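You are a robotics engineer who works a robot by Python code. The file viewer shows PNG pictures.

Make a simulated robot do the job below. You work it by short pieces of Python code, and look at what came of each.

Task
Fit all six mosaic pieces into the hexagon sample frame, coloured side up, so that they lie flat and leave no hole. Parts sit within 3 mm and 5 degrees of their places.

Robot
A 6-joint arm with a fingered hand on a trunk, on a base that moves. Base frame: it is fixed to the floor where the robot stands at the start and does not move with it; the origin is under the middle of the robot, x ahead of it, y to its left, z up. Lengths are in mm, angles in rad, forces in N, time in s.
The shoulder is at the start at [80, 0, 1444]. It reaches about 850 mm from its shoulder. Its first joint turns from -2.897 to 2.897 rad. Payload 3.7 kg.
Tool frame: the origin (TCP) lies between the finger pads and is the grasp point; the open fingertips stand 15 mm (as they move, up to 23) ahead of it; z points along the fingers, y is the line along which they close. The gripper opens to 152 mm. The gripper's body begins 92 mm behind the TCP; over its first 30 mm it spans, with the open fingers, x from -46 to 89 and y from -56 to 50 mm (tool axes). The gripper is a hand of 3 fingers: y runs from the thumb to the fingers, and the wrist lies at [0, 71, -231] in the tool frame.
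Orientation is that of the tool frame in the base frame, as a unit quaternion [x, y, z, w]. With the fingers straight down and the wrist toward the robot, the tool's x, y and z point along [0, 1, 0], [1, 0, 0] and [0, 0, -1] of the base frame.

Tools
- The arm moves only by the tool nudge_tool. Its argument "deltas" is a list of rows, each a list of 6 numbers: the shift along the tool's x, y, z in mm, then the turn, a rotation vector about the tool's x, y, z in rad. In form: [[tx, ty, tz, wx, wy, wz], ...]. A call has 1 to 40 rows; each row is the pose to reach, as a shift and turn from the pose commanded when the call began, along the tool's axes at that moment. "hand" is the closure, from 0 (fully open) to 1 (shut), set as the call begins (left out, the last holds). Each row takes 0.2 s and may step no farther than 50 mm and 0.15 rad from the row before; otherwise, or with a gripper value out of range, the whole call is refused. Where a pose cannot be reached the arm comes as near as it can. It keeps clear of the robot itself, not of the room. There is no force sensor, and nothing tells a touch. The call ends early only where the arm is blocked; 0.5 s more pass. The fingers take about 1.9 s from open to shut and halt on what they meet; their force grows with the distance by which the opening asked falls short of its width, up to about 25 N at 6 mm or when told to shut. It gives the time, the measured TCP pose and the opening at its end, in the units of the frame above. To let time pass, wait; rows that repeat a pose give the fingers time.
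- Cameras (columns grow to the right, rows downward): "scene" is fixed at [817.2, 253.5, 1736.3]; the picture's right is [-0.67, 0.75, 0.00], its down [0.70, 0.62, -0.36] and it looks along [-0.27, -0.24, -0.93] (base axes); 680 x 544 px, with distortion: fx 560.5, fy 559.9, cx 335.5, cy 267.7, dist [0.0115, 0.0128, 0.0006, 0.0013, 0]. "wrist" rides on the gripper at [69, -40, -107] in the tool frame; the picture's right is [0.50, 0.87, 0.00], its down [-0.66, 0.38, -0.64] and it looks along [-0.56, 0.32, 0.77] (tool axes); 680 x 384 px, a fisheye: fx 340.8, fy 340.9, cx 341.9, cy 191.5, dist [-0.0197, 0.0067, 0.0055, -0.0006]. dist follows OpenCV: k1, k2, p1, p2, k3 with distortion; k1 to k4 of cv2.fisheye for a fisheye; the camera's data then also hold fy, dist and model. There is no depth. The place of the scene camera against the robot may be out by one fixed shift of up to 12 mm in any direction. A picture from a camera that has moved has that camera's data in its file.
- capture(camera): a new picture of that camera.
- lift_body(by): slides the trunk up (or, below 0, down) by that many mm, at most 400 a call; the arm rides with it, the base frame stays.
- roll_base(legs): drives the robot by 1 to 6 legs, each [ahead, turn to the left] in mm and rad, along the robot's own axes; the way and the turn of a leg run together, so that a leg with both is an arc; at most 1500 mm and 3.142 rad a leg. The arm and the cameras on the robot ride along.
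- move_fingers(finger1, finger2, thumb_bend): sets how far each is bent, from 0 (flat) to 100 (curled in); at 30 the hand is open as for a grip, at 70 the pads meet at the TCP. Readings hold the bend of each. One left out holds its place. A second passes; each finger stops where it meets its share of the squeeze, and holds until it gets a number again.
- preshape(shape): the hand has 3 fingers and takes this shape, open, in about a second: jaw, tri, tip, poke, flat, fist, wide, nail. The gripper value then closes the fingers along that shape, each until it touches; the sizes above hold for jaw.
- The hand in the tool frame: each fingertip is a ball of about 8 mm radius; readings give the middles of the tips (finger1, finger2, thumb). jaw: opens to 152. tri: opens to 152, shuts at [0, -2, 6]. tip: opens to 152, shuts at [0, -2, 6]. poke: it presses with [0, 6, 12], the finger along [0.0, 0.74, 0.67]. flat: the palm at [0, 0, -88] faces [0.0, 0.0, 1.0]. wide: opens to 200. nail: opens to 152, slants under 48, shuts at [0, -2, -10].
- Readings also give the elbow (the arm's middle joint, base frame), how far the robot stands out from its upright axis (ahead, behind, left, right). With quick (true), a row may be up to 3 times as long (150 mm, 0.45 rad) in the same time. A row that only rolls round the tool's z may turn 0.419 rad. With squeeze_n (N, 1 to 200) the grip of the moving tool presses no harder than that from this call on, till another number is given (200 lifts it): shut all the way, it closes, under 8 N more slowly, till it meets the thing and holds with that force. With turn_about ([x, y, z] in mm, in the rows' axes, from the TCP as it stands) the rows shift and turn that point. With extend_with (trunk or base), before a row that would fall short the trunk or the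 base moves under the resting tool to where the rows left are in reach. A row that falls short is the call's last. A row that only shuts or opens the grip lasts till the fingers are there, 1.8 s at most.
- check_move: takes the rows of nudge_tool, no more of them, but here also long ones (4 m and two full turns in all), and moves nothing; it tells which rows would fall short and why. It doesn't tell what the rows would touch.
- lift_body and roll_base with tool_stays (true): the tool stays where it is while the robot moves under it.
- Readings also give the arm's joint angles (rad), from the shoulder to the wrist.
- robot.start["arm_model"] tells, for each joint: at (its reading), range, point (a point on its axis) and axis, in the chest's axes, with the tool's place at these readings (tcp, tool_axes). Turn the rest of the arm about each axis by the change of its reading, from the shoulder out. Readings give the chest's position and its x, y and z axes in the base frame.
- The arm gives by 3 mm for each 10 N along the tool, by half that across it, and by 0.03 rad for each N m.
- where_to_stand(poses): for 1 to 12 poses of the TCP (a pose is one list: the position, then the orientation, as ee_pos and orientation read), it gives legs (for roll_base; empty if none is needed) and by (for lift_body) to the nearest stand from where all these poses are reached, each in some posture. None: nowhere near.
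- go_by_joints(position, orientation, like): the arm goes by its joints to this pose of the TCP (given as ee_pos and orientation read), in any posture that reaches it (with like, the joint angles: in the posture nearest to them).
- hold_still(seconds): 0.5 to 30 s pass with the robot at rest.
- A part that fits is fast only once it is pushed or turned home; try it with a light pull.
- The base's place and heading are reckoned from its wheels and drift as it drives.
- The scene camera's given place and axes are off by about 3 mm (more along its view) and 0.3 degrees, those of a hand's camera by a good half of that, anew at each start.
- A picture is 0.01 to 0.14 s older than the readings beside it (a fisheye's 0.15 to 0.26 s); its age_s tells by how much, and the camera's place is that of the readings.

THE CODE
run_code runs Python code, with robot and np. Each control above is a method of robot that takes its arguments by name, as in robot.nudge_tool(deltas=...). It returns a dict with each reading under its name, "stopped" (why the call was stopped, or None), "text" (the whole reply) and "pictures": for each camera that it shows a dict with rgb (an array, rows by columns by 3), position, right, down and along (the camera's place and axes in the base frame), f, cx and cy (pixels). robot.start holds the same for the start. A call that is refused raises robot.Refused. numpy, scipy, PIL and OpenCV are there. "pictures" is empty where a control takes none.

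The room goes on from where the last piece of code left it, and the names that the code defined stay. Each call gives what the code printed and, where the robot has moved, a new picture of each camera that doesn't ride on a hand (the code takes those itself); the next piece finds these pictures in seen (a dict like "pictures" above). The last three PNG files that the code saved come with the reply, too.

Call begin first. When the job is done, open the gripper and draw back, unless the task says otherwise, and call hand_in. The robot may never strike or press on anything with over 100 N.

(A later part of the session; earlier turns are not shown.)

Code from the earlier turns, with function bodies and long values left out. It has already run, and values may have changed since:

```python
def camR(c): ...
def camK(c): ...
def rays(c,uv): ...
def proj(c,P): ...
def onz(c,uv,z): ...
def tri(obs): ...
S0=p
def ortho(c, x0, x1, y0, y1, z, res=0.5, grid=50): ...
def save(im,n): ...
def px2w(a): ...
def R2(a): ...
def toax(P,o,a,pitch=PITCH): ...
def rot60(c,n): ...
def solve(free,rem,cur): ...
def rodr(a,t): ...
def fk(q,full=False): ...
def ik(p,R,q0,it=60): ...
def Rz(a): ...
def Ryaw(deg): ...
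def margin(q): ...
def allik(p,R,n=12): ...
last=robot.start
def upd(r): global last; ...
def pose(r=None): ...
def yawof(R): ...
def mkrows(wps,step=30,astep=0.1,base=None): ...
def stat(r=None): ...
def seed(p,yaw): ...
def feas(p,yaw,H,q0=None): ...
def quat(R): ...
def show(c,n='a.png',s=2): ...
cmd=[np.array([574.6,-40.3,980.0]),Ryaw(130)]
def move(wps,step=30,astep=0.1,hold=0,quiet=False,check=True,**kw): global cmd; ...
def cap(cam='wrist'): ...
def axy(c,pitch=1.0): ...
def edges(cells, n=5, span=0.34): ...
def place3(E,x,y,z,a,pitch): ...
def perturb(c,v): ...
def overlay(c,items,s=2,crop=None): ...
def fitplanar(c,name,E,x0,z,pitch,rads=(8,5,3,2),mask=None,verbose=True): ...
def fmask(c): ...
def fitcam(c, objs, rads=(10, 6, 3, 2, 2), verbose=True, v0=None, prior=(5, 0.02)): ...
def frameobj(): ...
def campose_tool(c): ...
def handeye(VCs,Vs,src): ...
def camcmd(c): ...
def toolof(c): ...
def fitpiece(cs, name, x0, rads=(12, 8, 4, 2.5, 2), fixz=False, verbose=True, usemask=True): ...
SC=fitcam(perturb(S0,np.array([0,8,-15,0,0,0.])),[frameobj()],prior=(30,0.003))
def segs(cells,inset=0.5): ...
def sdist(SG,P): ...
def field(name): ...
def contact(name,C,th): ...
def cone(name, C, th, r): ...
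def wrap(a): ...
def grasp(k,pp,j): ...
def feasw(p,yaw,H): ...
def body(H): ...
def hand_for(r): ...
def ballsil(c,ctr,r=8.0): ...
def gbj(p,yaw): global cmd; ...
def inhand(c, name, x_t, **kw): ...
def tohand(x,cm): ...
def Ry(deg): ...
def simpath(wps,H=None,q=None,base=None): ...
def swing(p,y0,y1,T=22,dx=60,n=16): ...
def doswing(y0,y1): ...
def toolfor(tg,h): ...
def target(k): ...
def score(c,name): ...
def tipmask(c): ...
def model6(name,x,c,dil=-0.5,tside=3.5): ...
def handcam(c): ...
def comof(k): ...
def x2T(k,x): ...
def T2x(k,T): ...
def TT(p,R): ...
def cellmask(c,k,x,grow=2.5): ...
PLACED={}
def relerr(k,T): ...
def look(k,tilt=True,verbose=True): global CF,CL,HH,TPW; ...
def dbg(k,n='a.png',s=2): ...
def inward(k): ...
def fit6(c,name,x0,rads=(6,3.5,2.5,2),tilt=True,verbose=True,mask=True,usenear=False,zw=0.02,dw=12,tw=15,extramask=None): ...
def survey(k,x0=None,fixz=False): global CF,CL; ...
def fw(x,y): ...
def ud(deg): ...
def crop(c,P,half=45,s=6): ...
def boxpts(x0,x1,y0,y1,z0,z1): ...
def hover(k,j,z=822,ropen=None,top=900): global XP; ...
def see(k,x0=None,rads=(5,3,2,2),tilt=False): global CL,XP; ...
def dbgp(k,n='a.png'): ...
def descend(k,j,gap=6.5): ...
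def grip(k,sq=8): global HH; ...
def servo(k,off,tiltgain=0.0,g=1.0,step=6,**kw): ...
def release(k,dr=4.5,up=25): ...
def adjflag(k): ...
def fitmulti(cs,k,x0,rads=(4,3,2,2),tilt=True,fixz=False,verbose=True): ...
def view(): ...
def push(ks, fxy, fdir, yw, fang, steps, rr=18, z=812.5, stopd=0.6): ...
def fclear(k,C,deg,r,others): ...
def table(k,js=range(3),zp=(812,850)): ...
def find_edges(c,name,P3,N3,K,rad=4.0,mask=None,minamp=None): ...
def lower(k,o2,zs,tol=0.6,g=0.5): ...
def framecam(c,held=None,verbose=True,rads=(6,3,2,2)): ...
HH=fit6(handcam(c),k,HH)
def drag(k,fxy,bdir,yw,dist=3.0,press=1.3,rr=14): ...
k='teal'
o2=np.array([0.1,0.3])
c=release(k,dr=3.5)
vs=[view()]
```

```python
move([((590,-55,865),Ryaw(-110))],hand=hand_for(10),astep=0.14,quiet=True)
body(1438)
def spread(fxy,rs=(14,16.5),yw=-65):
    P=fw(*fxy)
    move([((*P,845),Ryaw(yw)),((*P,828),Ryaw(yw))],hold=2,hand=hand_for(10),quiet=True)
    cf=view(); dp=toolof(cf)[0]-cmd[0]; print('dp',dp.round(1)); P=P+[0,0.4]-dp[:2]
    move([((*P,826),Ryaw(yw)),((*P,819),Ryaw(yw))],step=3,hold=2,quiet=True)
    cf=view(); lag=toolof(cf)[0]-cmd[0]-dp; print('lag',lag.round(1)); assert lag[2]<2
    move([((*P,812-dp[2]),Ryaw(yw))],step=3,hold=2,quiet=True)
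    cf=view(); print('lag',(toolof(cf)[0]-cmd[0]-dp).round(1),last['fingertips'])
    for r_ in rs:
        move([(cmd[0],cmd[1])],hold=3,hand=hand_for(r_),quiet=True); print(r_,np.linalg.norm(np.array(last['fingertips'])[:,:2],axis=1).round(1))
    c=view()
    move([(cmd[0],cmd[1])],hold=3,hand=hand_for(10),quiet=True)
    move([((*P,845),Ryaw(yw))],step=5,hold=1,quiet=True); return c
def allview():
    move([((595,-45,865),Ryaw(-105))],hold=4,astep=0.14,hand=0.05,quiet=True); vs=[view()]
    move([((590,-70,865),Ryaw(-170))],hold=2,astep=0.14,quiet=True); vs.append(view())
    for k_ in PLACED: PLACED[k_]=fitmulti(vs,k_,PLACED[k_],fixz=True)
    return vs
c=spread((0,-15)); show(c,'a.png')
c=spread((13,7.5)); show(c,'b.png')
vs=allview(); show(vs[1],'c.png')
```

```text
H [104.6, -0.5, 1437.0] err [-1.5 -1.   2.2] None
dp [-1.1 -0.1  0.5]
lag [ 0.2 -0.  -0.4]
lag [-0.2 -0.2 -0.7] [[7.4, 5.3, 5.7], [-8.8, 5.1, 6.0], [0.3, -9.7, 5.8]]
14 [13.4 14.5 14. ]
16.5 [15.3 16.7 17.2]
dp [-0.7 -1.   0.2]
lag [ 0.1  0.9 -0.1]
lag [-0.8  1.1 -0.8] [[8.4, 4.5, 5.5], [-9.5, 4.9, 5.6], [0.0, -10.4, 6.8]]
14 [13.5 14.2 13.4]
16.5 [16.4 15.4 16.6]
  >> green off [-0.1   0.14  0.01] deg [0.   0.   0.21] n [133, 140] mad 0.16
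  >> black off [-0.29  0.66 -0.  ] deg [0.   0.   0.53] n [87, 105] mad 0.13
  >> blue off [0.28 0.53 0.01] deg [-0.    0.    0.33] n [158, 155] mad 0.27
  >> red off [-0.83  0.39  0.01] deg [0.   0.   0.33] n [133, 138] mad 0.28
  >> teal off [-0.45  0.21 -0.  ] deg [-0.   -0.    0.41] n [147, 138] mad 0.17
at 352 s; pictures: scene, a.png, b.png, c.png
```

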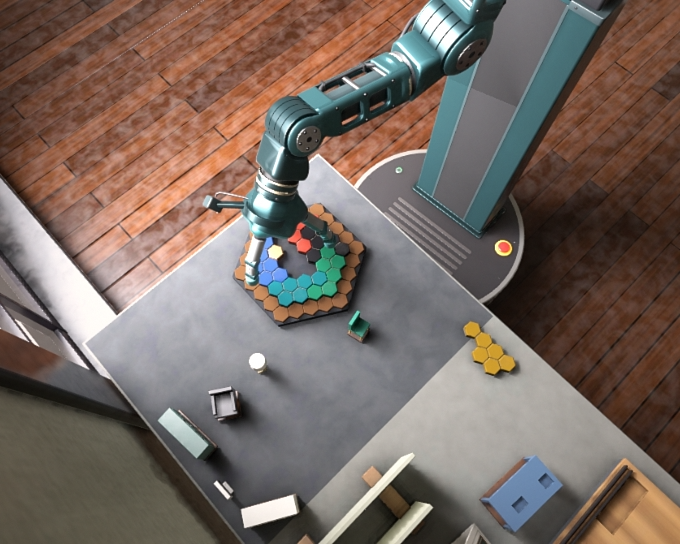

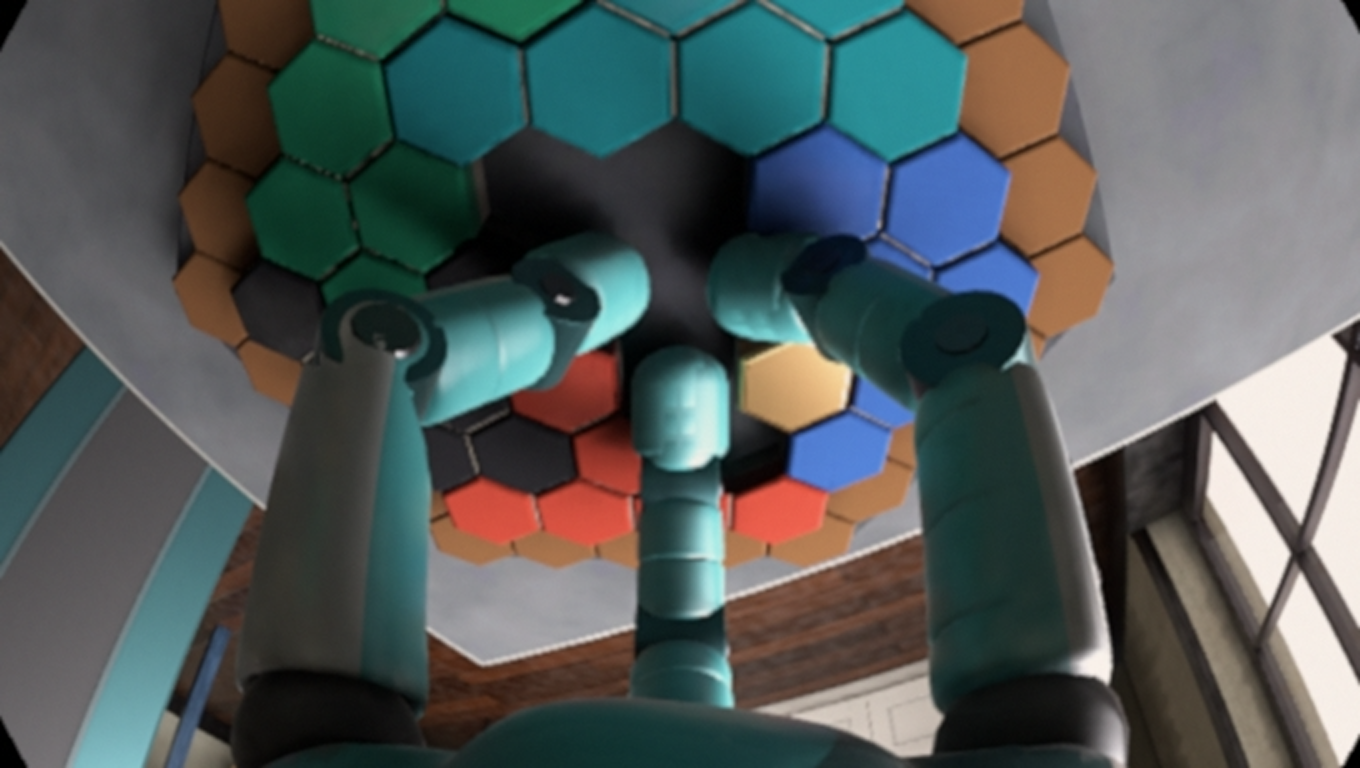

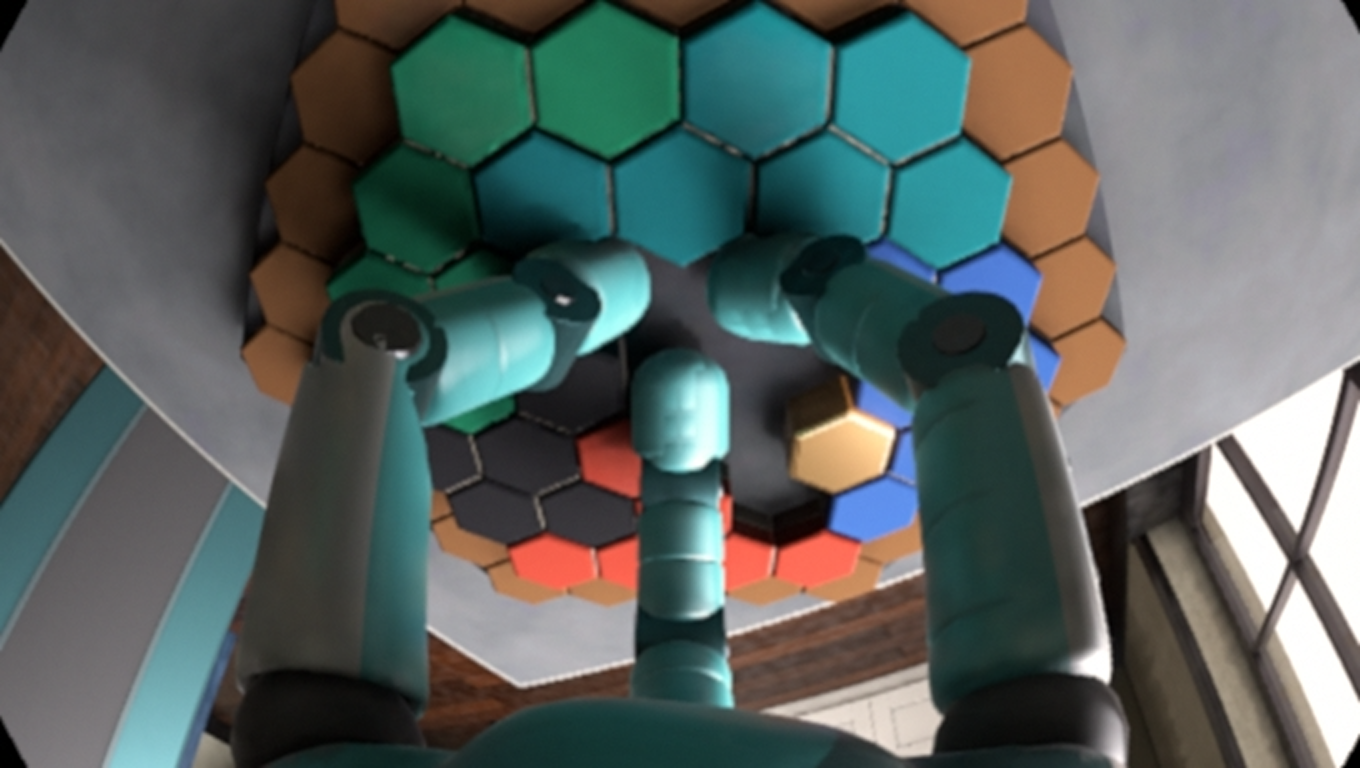

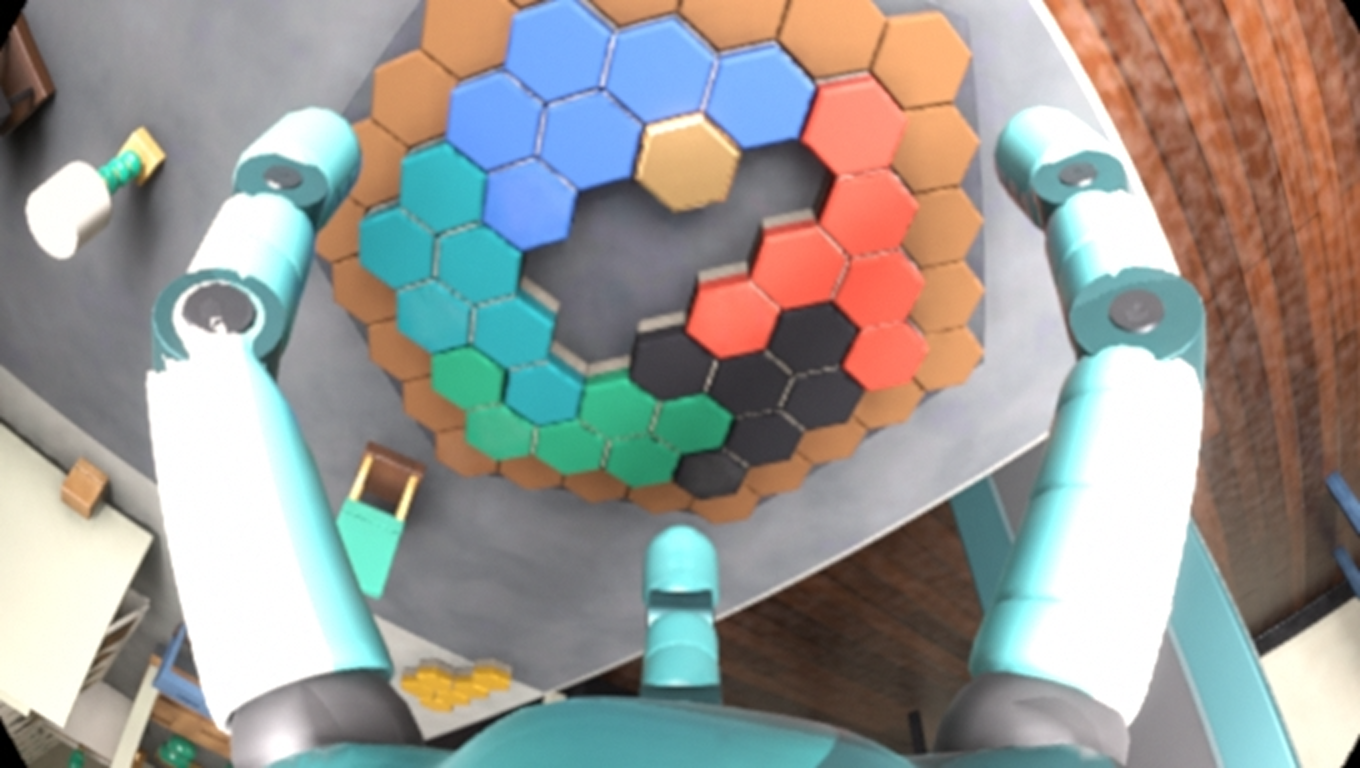

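```python
k='yellow'
move([((580,-30,910),Ryaw(-150))],hand=hand_for(41),quiet=True)
hover(k,0,top=910); dbgp(k,'a.png')
descend(k,0,7.6)
c=grip(k); upd(robot.hold_still(seconds=2)); c=cap()
hc=handcam(c); HH=fit6(hc,k,HH); save(overlay(hc,[(hc['dbg_'+k][0],(255,255,255)),(hc['dbg_'+k][1],(255,0,0))],2),'b.png')
```

```text
t 358.0 cmd [493.9 314.1 822. ] yaw -103.4 err [0.8 0.4 1.7] [ 0.004 -0.    -0.003] w 66.0 H 1438.3 q [-0.7, 0.28, 0.0, 1.17, 0.51, -0.92, 2.3] stop None
yellow [482.17 342.49 789.  ] a 23.87 tilt [-0.  0.] dil -0.56 n 131 mad 0.24
   TCP over fit plane 33.00
t 359.5 cmd [494.3 315.1 798. ] yaw -103.6 err [-0.2  1.2  0.8] [ 0.006 -0.003 -0.003] w 66.0 H 1438.2 q [-0.7, 0.3, 0.0, 1.04, 0.55, -0.82, 2.24] stop None
yellow [483.45 341.91 789.92] a 23.73 tilt [-0.  0.] dil -0.55 n 139 mad 0.36
   TCP over fit plane 8.08
t 360.2 cmd [495.5 314.4 797.5] yaw -103.8 err [0.7 0.2 2. ] [ 0.006 -0.003 -0.   ] w 66.0 H 1438.2 q [-0.69, 0.31, 0.0, 1.03, 0.56, -0.82, 2.23] stop None
yellow [481.76 341.79 789.09] a 23.52 tilt [-0.  0.] dil -0.56 n 140 mad 0.32
   TCP over fit plane 8.43
t 362.0 cmd [495.5 314.4 797.5] yaw -103.8 err [0.3 0.1 1.5] [ 0.007 -0.005 -0.   ] w 47.9 H 1438.2 q [-0.69, 0.31, 0.0, 1.03, 0.56, -0.82, 2.23] stop None
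[[26.3, 16.5, 5.7], [-28.5, 15.8, 5.8], [-0.3, -30.6, 6.1]]
yellow [-22.87 -18.8   -8.05] a 127.57 tilt [-0.04 -0.55] dil -0.53 n 109 mad 0.19
t 363.1 cmd [495.5 314.4 809.5] yaw -103.8 err [0.1 0.7 2.3] [ 0.006 -0.001 -0.002] w 47.9 H 1438.2 q [-0.69, 0.29, 0.0, 1.1, 0.53, -0.87, 2.27] stop None
[[26.3, 16.5, 5.7], [-28.5, 15.8, 5.8], [-0.3, -30.6, 6.1]]
yellow [-22.81 -18.92  -8.11] a 127.62 tilt [ 0.17 -0.65] dil -0.53 n 109 mad 0.17
yellow [-22.82 -18.91  -8.09] a 127.64 tilt [ 0.16 -0.65] dil -0.53 n 109 mad 0.18
at 365 s; pictures: scene, a.png, b.png
```

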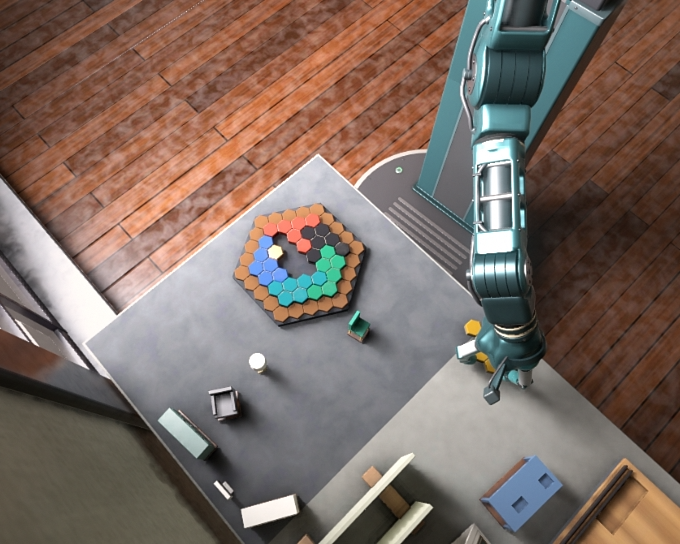

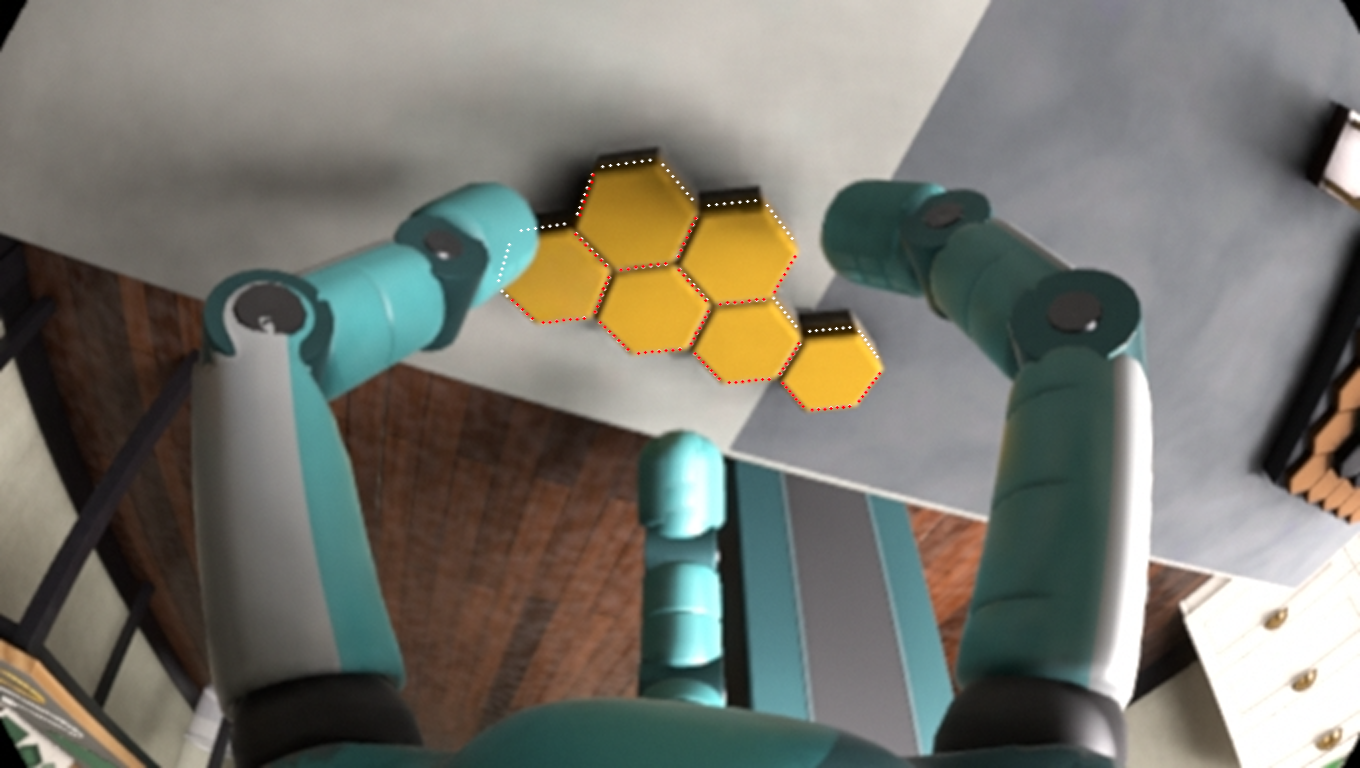

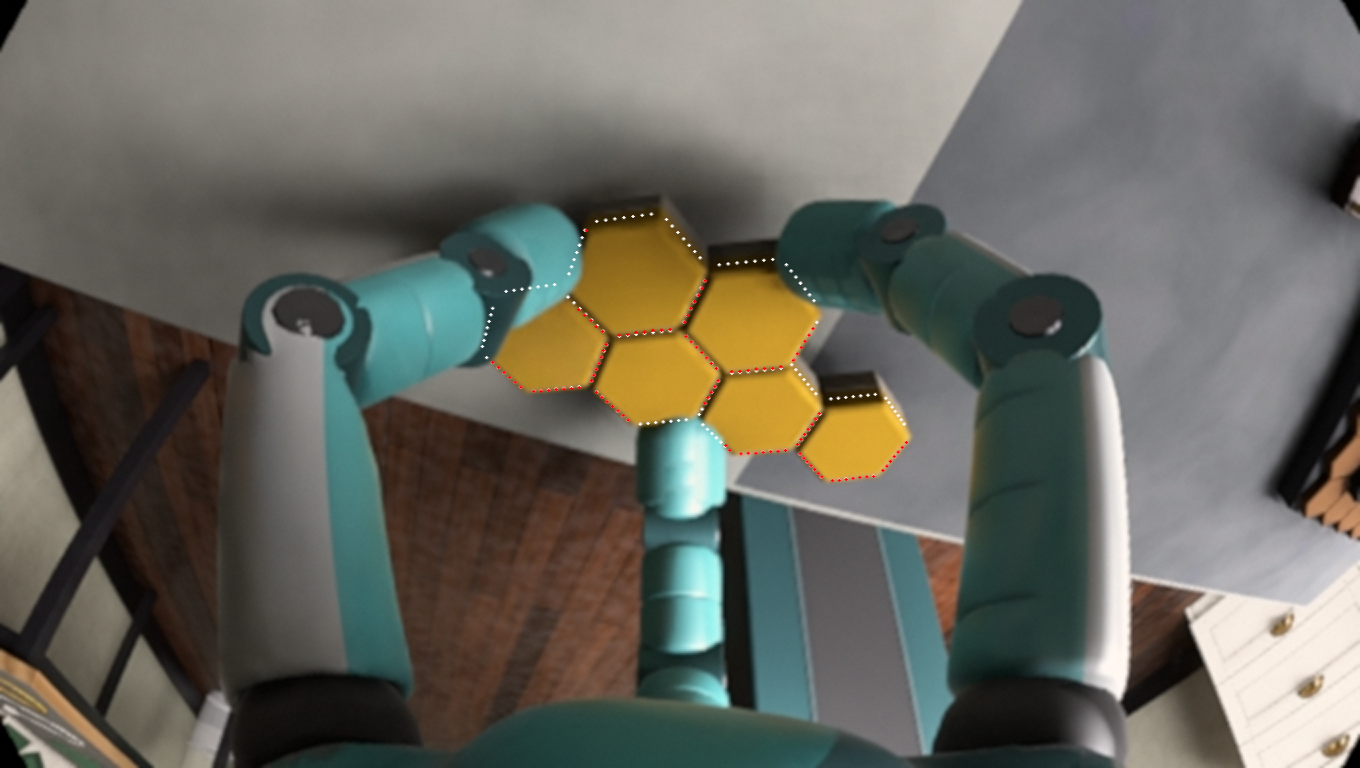

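```python
pt,yt=toolfor(target(k),HH); print(pt,yt)
w=[((495,314,850),cmd[1]),((500,50,850),Ryaw(-110)),((*pt[:2],850),Ryaw(yt)),((*pt[:2],pt[2]+24),Ryaw(yt))]
print(simpath(w)[0])
move(w,step=25,astep=0.12,hold=3)
look(k); dbg(k)
```

```text
[594.92766398 -42.32283258 811.98656281] -102.25541782259764
[0.68 0.63 0.67 0.71 0.76 0.81 0.77 0.72 0.67 0.62 0.57 0.52 0.49 0.46
 0.44 0.44 0.49]
t 370.2 cmd [594.9 -42.3 836. ] yaw -102.3 err [-1.9  1.8  1.4] [ 0.006 -0.003 -0.003] w 48.1 H 1438.2 q [0.28, 0.36, 0.0, 1.09, 0.7, -1.52, 1.45] stop None
yellow [-22.8  -18.97  -8.74] a 127.02 tilt [-1.47 -1.18] dil -0.54 n 106 mad 0.24
dv [-1.02  0.12  0.89] [ 0.0036 -0.0049  0.0046] dil [-0.38] n [169] mad 0.13
  >> piece off its place [-0.74  0.07 23.69] deg [-0.65  1.4  -0.36] w 48.1
at 370 s; pictures: scene, a.png
```

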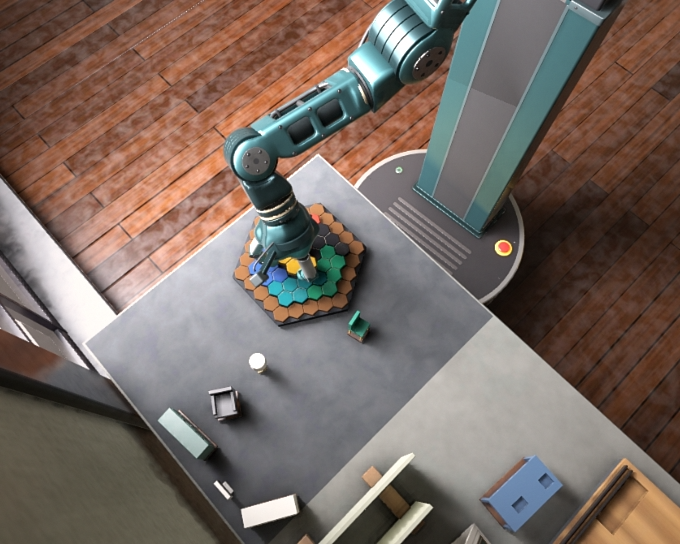

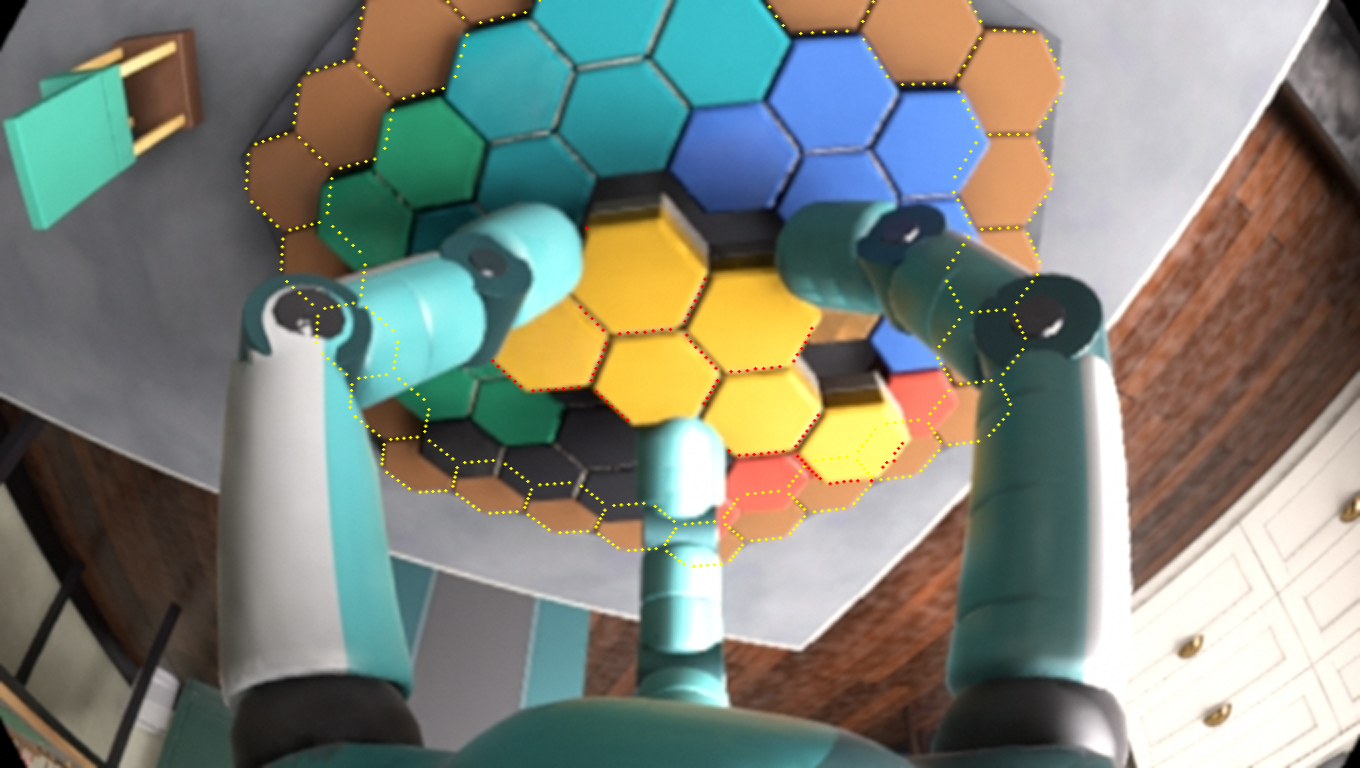

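```python
o2=np.array([-0.25,0.3])
servo(k,np.r_[o2,19],g=0.7,tiltgain=0.5); look(k,verbose=False)
ok=lower(k,o2,(15.8,13.2,11.5),tol=0.6); print(ok,toolof(CF)[0].round(2),HH[:3].round(2),np.degrees(HH[3:]).round(2)); dbg(k)
```

```text
t 371.3 cmd [595.1 -42.2 831.5] yaw -102.0 err [-0.8 -0.4  0.5] [-0.003 -0.002 -0.005] w 48.1 H 1438.2 q [0.28, 0.36, 0.0, 1.08, 0.71, -1.5, 1.43] stop None
  >> piece off its place [-0.53  0.1  19.08] deg [-0.56  1.   -0.29] w 48.1
t 372.6 cmd [595.2 -42.1 828.3] yaw -101.9 err [0.1 0.9 1.4] [ 0.003 -0.001 -0.001] w 48.1 H 1438.2 q [0.28, 0.36, 0.0, 1.06, 0.72, -1.49, 1.4] stop None
  >> piece off its place [-0.52  0.02 15.08] deg [-0.77  0.89  0.75] w 48.1
  >> piece off its place [-0.54  0.19 15.79] deg [-0.76  0.74  0.24] w 48.0
t 374.8 cmd [595.5 -42.  825.7] yaw -102.3 err [-0.5  0.4  0.3] [ 0.001 -0.    -0.001] w 48.3 H 1438.2 q [0.28, 0.36, 0.0, 1.05, 0.72, -1.48, 1.4] stop None
  >> piece off its place [-0.61  0.14 12.79] deg [-0.04  0.11 -0.3 ] w 48.3
t 375.9 cmd [595.7 -41.9 824.4] yaw -102.2 err [-0.2  0.4  1.8] [ 0.001 -0.002 -0.   ] w 48.6 H 1438.2 q [0.28, 0.37, 0.0, 1.04, 0.72, -1.47, 1.4] stop None
  >> piece off its place [ 0.12  0.5  11.7 ] deg [ 0.27  0.78 -0.21] w 48.6
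True [595.07 -41.7  824.6 ] [-22.69 -18.87  -8.68] [127.16  -2.04  -0.78]
at 376 s; pictures: scene, a.png
```

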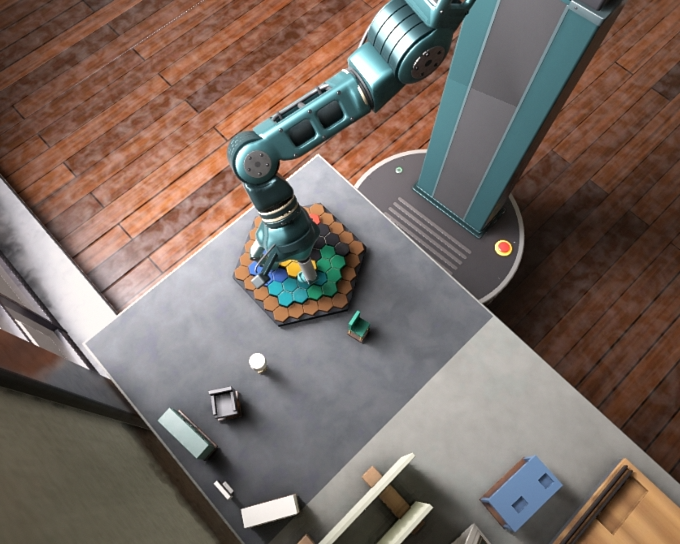

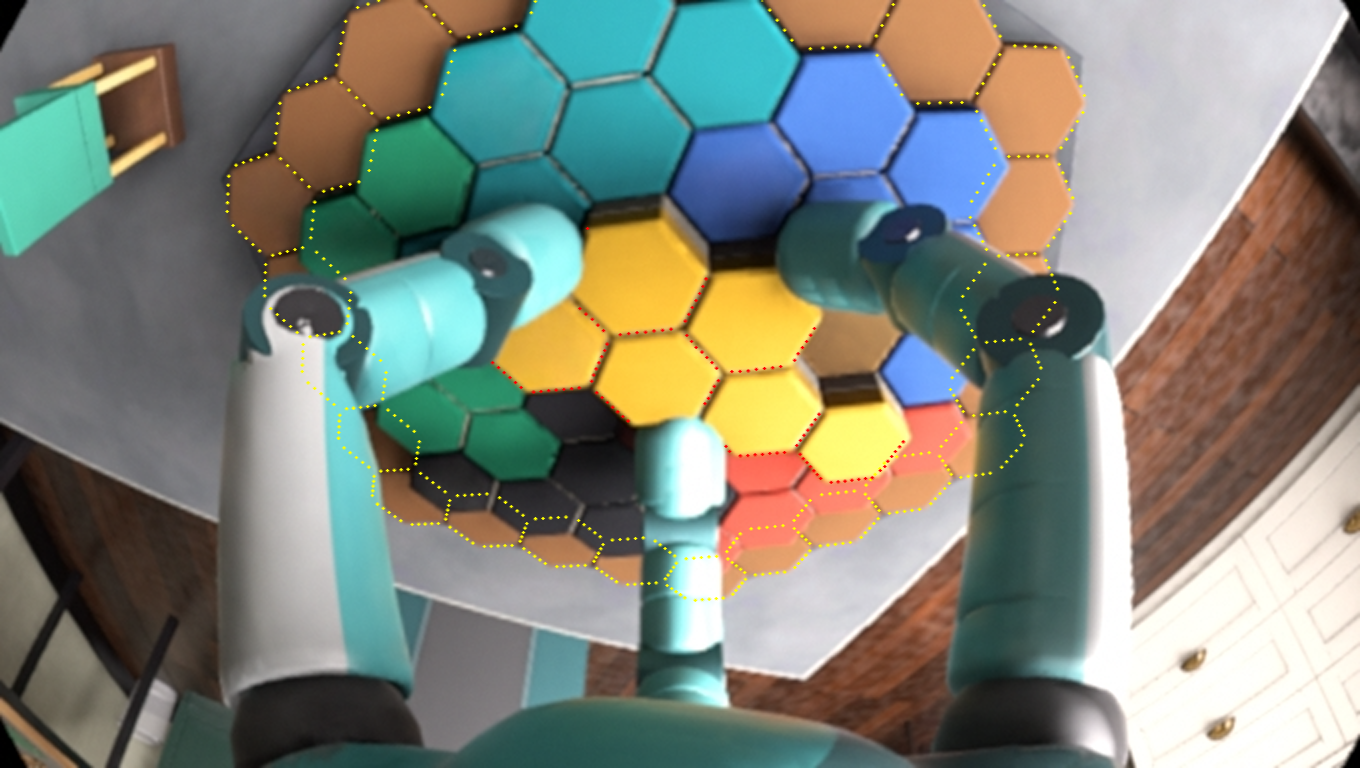

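```python
c=release(k,dr=3.5); show(c,'a.png')
vs=allview(); show(vs[0],'b.png'); show(vs[1],'c.png')
for k_ in PLACED: fitmulti(vs,k_,PLACED[k_])
```

```text
t 377.6 cmd [595.7 -41.9 824.4] yaw -102.2 err [-0.1  0.5  1.8] [-0.001 -0.    -0.002] w 56.4 H 1438.2 q [0.28, 0.36, 0.0, 1.04, 0.72, -1.47, 1.4] stop None
dv [-1.01  0.54  0.2 ] [-0.0007 -0.0031  0.0027] dil [-0.56] n [159] mad 0.10
yellow [580.13 -15.23 803.46] a 25.48 tilt [-0.33  0.85] dil -0.54 n 132 mad 0.28
  >> yellow off its place [-1.09  0.78 -0.44] deg [-0.33  0.85  0.1 ]
t 379.1 cmd [595.7 -41.9 849.4] yaw -102.2 err [-0.6  0.3  1.1] [-0.001 -0.    -0.002] w 56.4 H 1438.2 q [0.28, 0.34, 0.0, 1.18, 0.71, -1.56, 1.48] stop None
dv [-1.39  0.54  0.47] [-0.0022 -0.004   0.0024] dil [-0.46] n [179] mad 0.11
yellow [580.16 -15.13 803.43] a 25.62 tilt [-0.57  0.53] dil -0.55 n 126 mad 0.22
  >> yellow off its place [-0.98  0.9  -0.47] deg [-0.57  0.53  0.24]
  >> green off [-0.32  0.26  0.01] deg [0.   0.   0.03] n [133, 139] mad 0.16
  >> black off [-0.35  0.62 -0.  ] deg [0.   0.   0.54] n [87, 98] mad 0.12
  >> blue off [0.27 0.45 0.01] deg [-0.   0.   0.5] n [160, 155] mad 0.32
  >> red off [-0.76  0.25  0.01] deg [-0.   0.   0.2] n [133, 140] mad 0.22
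  >> teal off [-0.26  0.25  0.  ] deg [-0.  -0.   0.4] n [144, 137] mad 0.20
  >> yellow off [-0.85  1.07  0.01] deg [-0.    0.   -0.19] n [140, 146] mad 0.21
  >> green off [-0.11  0.11  0.34] deg [-0.06  0.37  0.22] n [133, 139] mad 0.14
  >> black off [-0.38  0.61 -0.22] deg [0.05 0.64 0.44] n [87, 98] mad 0.10
  >> blue off [0.31 0.5  0.49] deg [-0.06  1.36  0.44] n [160, 155] mad 0.33
  >> red off [-0.39  0.18  0.63] deg [ 0.03 -0.12  0.15] n [133, 140] mad 0.12
  >> teal off [-0.29  0.28 -0.07] deg [-0.21 -0.64  0.17] n [144, 137] mad 0.20
  >> yellow off [-0.65  1.01  0.45] deg [-0.33  0.19 -0.06] n [140, 146] mad 0.17
at 383 s; pictures: scene, a.png, b.png, c.png
```

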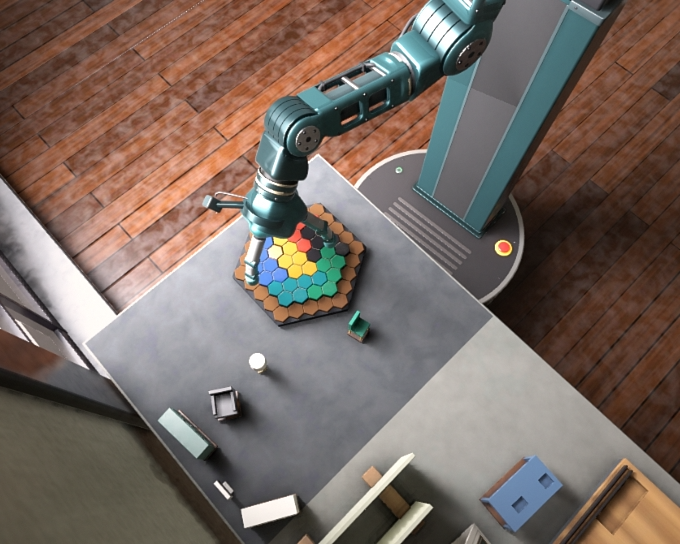

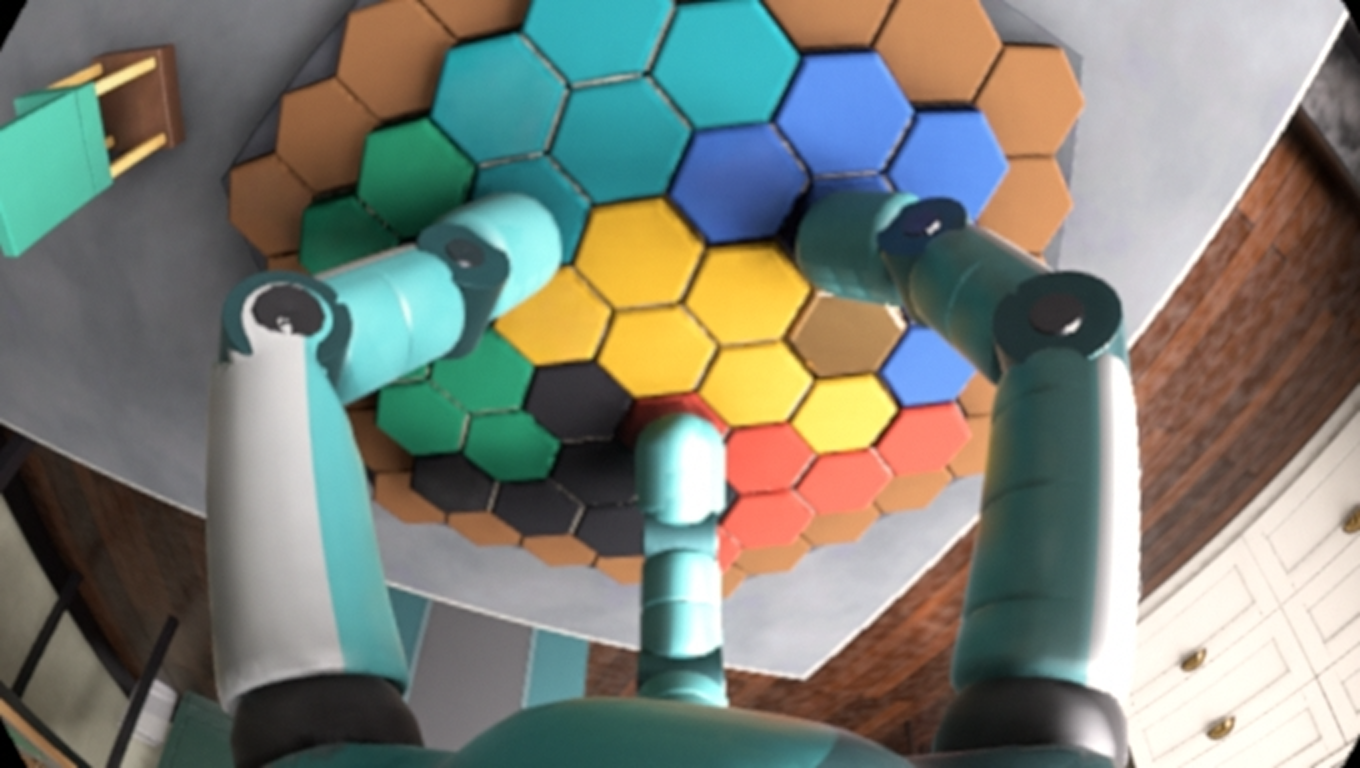

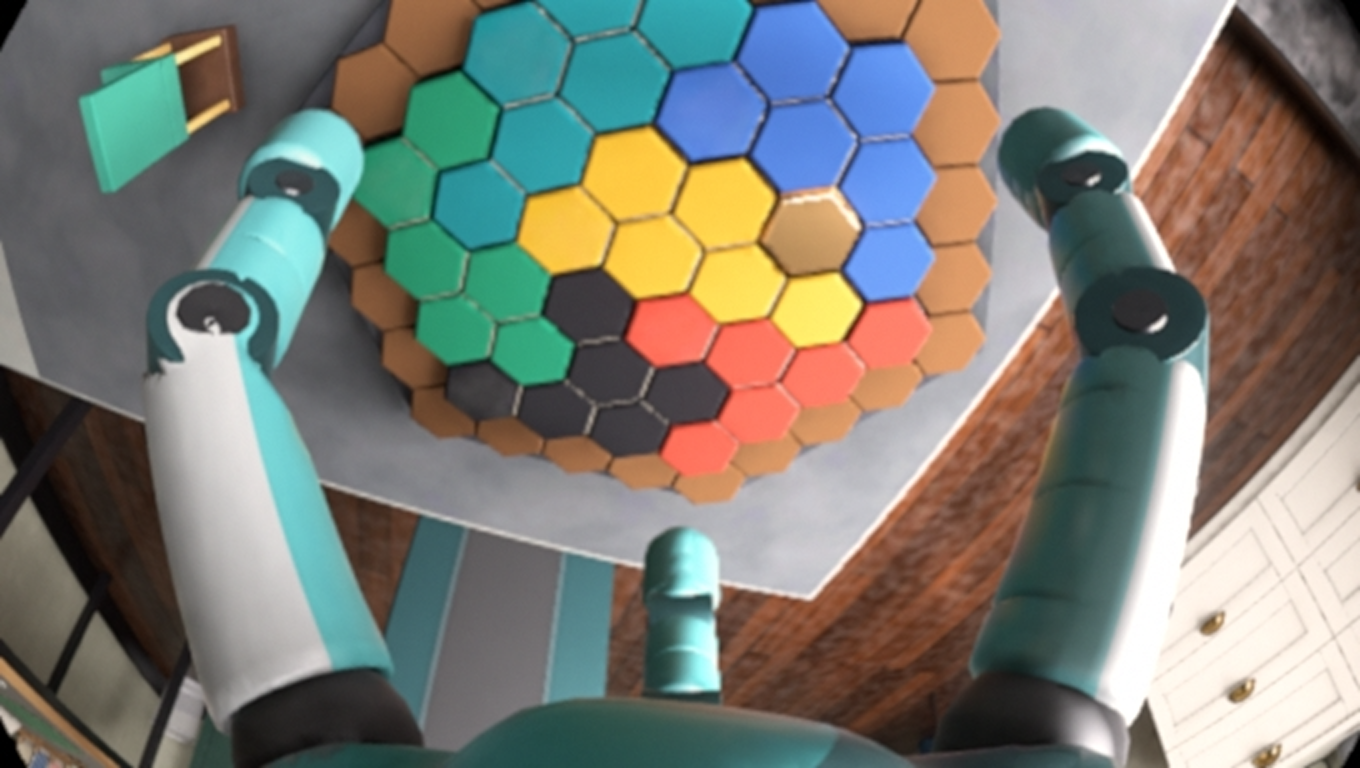

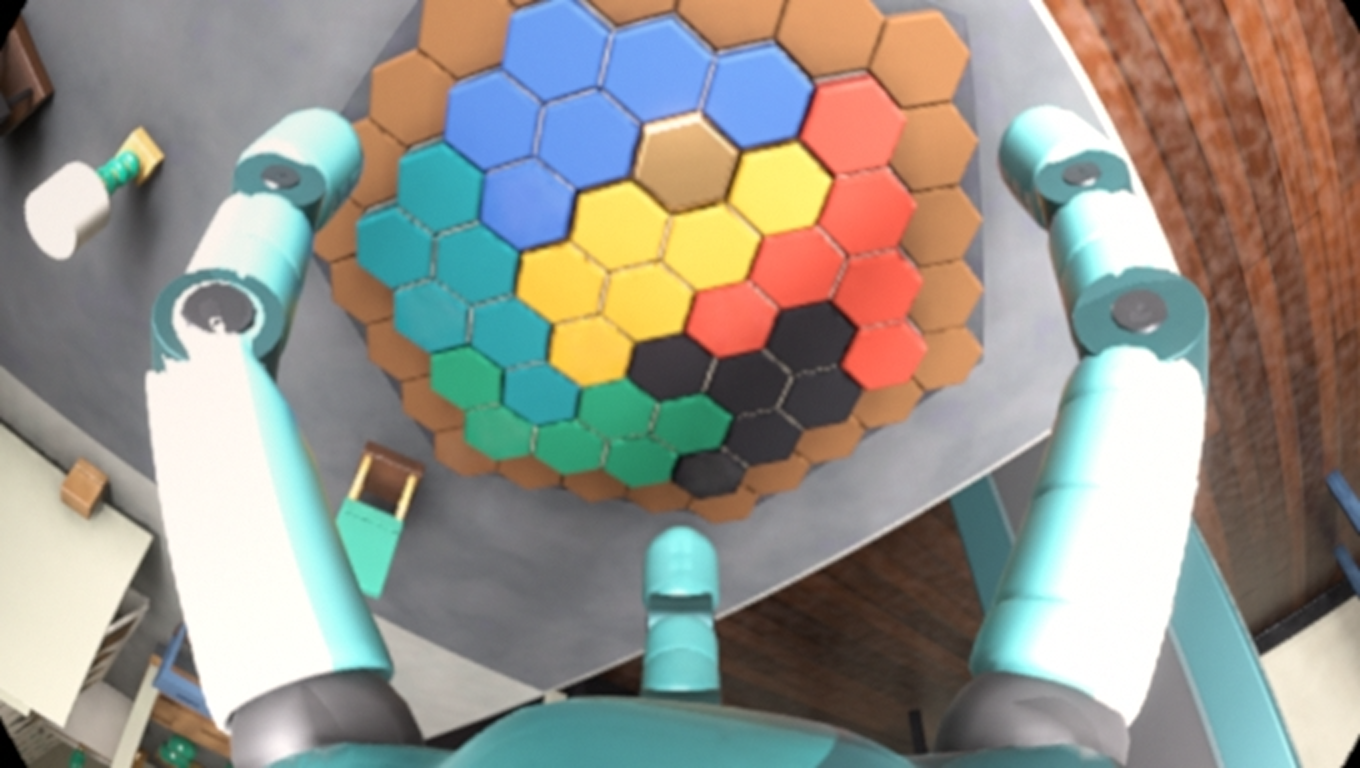

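```python
move([((600,-70,880),Ryaw(-140))],hold=2,astep=0.14,hand=0,quiet=True); vs.append(view())
move([((610,-55,850),Ryaw(-75))],hold=2,astep=0.14,quiet=True); vs.append(view())
move([((590,-40,900),Ryaw(-130)),((470,120,1000),Ryaw(-125))],step=35,astep=0.14,hold=2)
upd(robot.hold_still(seconds=3))
S1=cap('scene'); d=dict(S1); 
for key in ('position','right','down','along'): d[key]=SC[key]
PLm=np.zeros(S1['rgb'].shape[:2],bool)
for k_,x in PLACED.items(): PLm|=cellmask(d,k_,x,1.0)
d['fm']=PLm; S1c=fitcam(d,[frameobj()],rads=(3,2,2),prior=(2,0.002))
for k_ in PLACED: fitmulti(vs+[S1c],k_,PLACED[k_])
save(np.hstack([S0['rgb'],S1['rgb']]),'a.png')
save(ortho(S1c,440,720,-180,100,804,0.3,grid=0),'b.png')
```

```text
t 390.2 cmd [ 470.  120. 1000.] yaw -125.0 err [-0.2 -0.2  0.8] [ 0.007 -0.004 -0.005] w 151.6 H 1438.2 q [-0.24, -0.03, 0.0, 2.27, 0.44, -1.66, 2.6] stop None
dv [-0.56  0.69  0.12] [-0.0006 -0.0006  0.0003] dil [0.02] n [376] mad 0.10
  >> green off [-0.07  0.21  0.28] deg [-0.13  0.58  0.34] n [133, 139, 139, 118, 148] mad 0.18
  >> black off [-0.42  0.63 -0.31] deg [0.08 0.63 0.39] n [87, 98, 98, 84, 80] mad 0.13
  >> blue off [0.36 0.54 0.2 ] deg [-0.43  0.2   0.29] n [158, 155, 162, 145, 154] mad 0.26
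  >> red off [-0.45  0.17  0.49] deg [ 0.15 -0.08  0.1 ] n [133, 140, 153, 126, 147] mad 0.22
  >> teal off [-0.22  0.24 -0.01] deg [-0.38 -0.4   0.44] n [144, 137, 146, 145, 140] mad 0.27
  >> yellow off [-0.63  1.03  0.31] deg [-0.2   0.27  0.01] n [140, 146, 133, 147, 152] mad 0.25
at 393 s; pictures: scene, a.png, b.png
```

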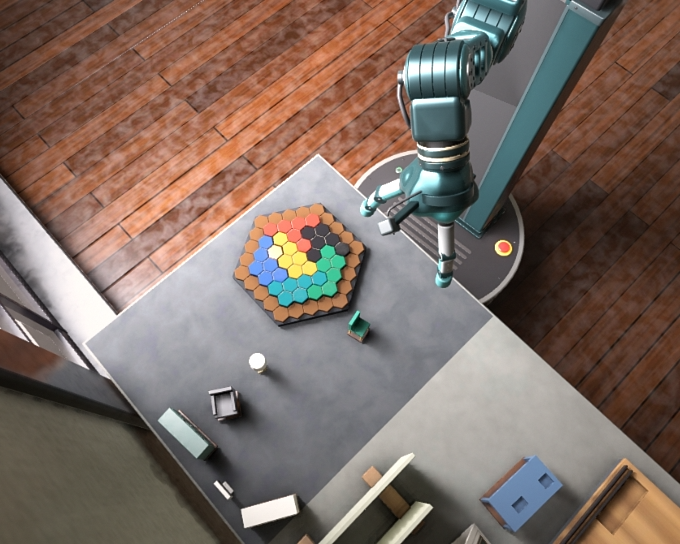

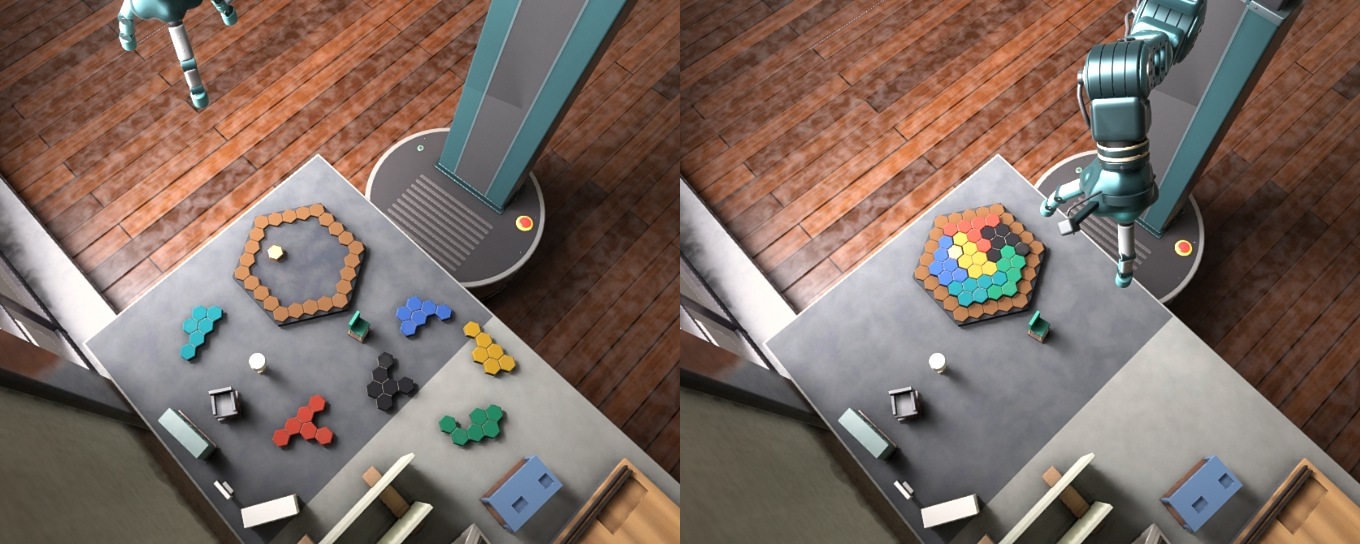

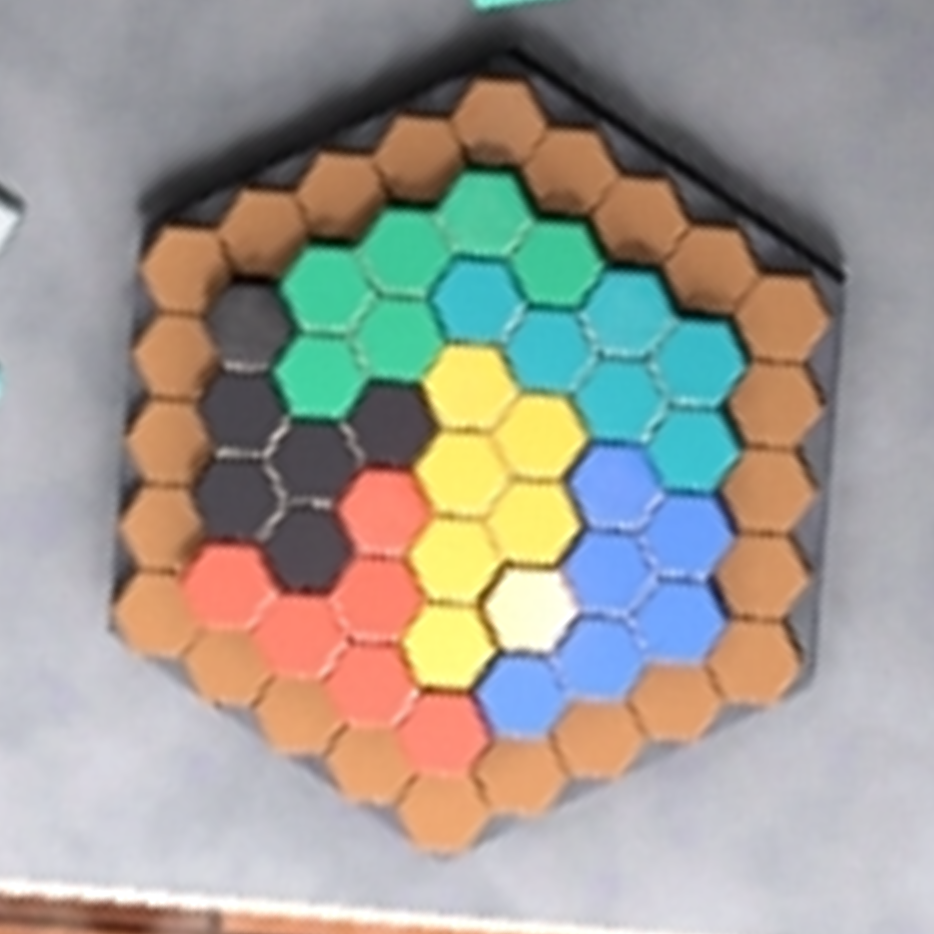

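Request:
hand_in()

```text
Handed in.
```

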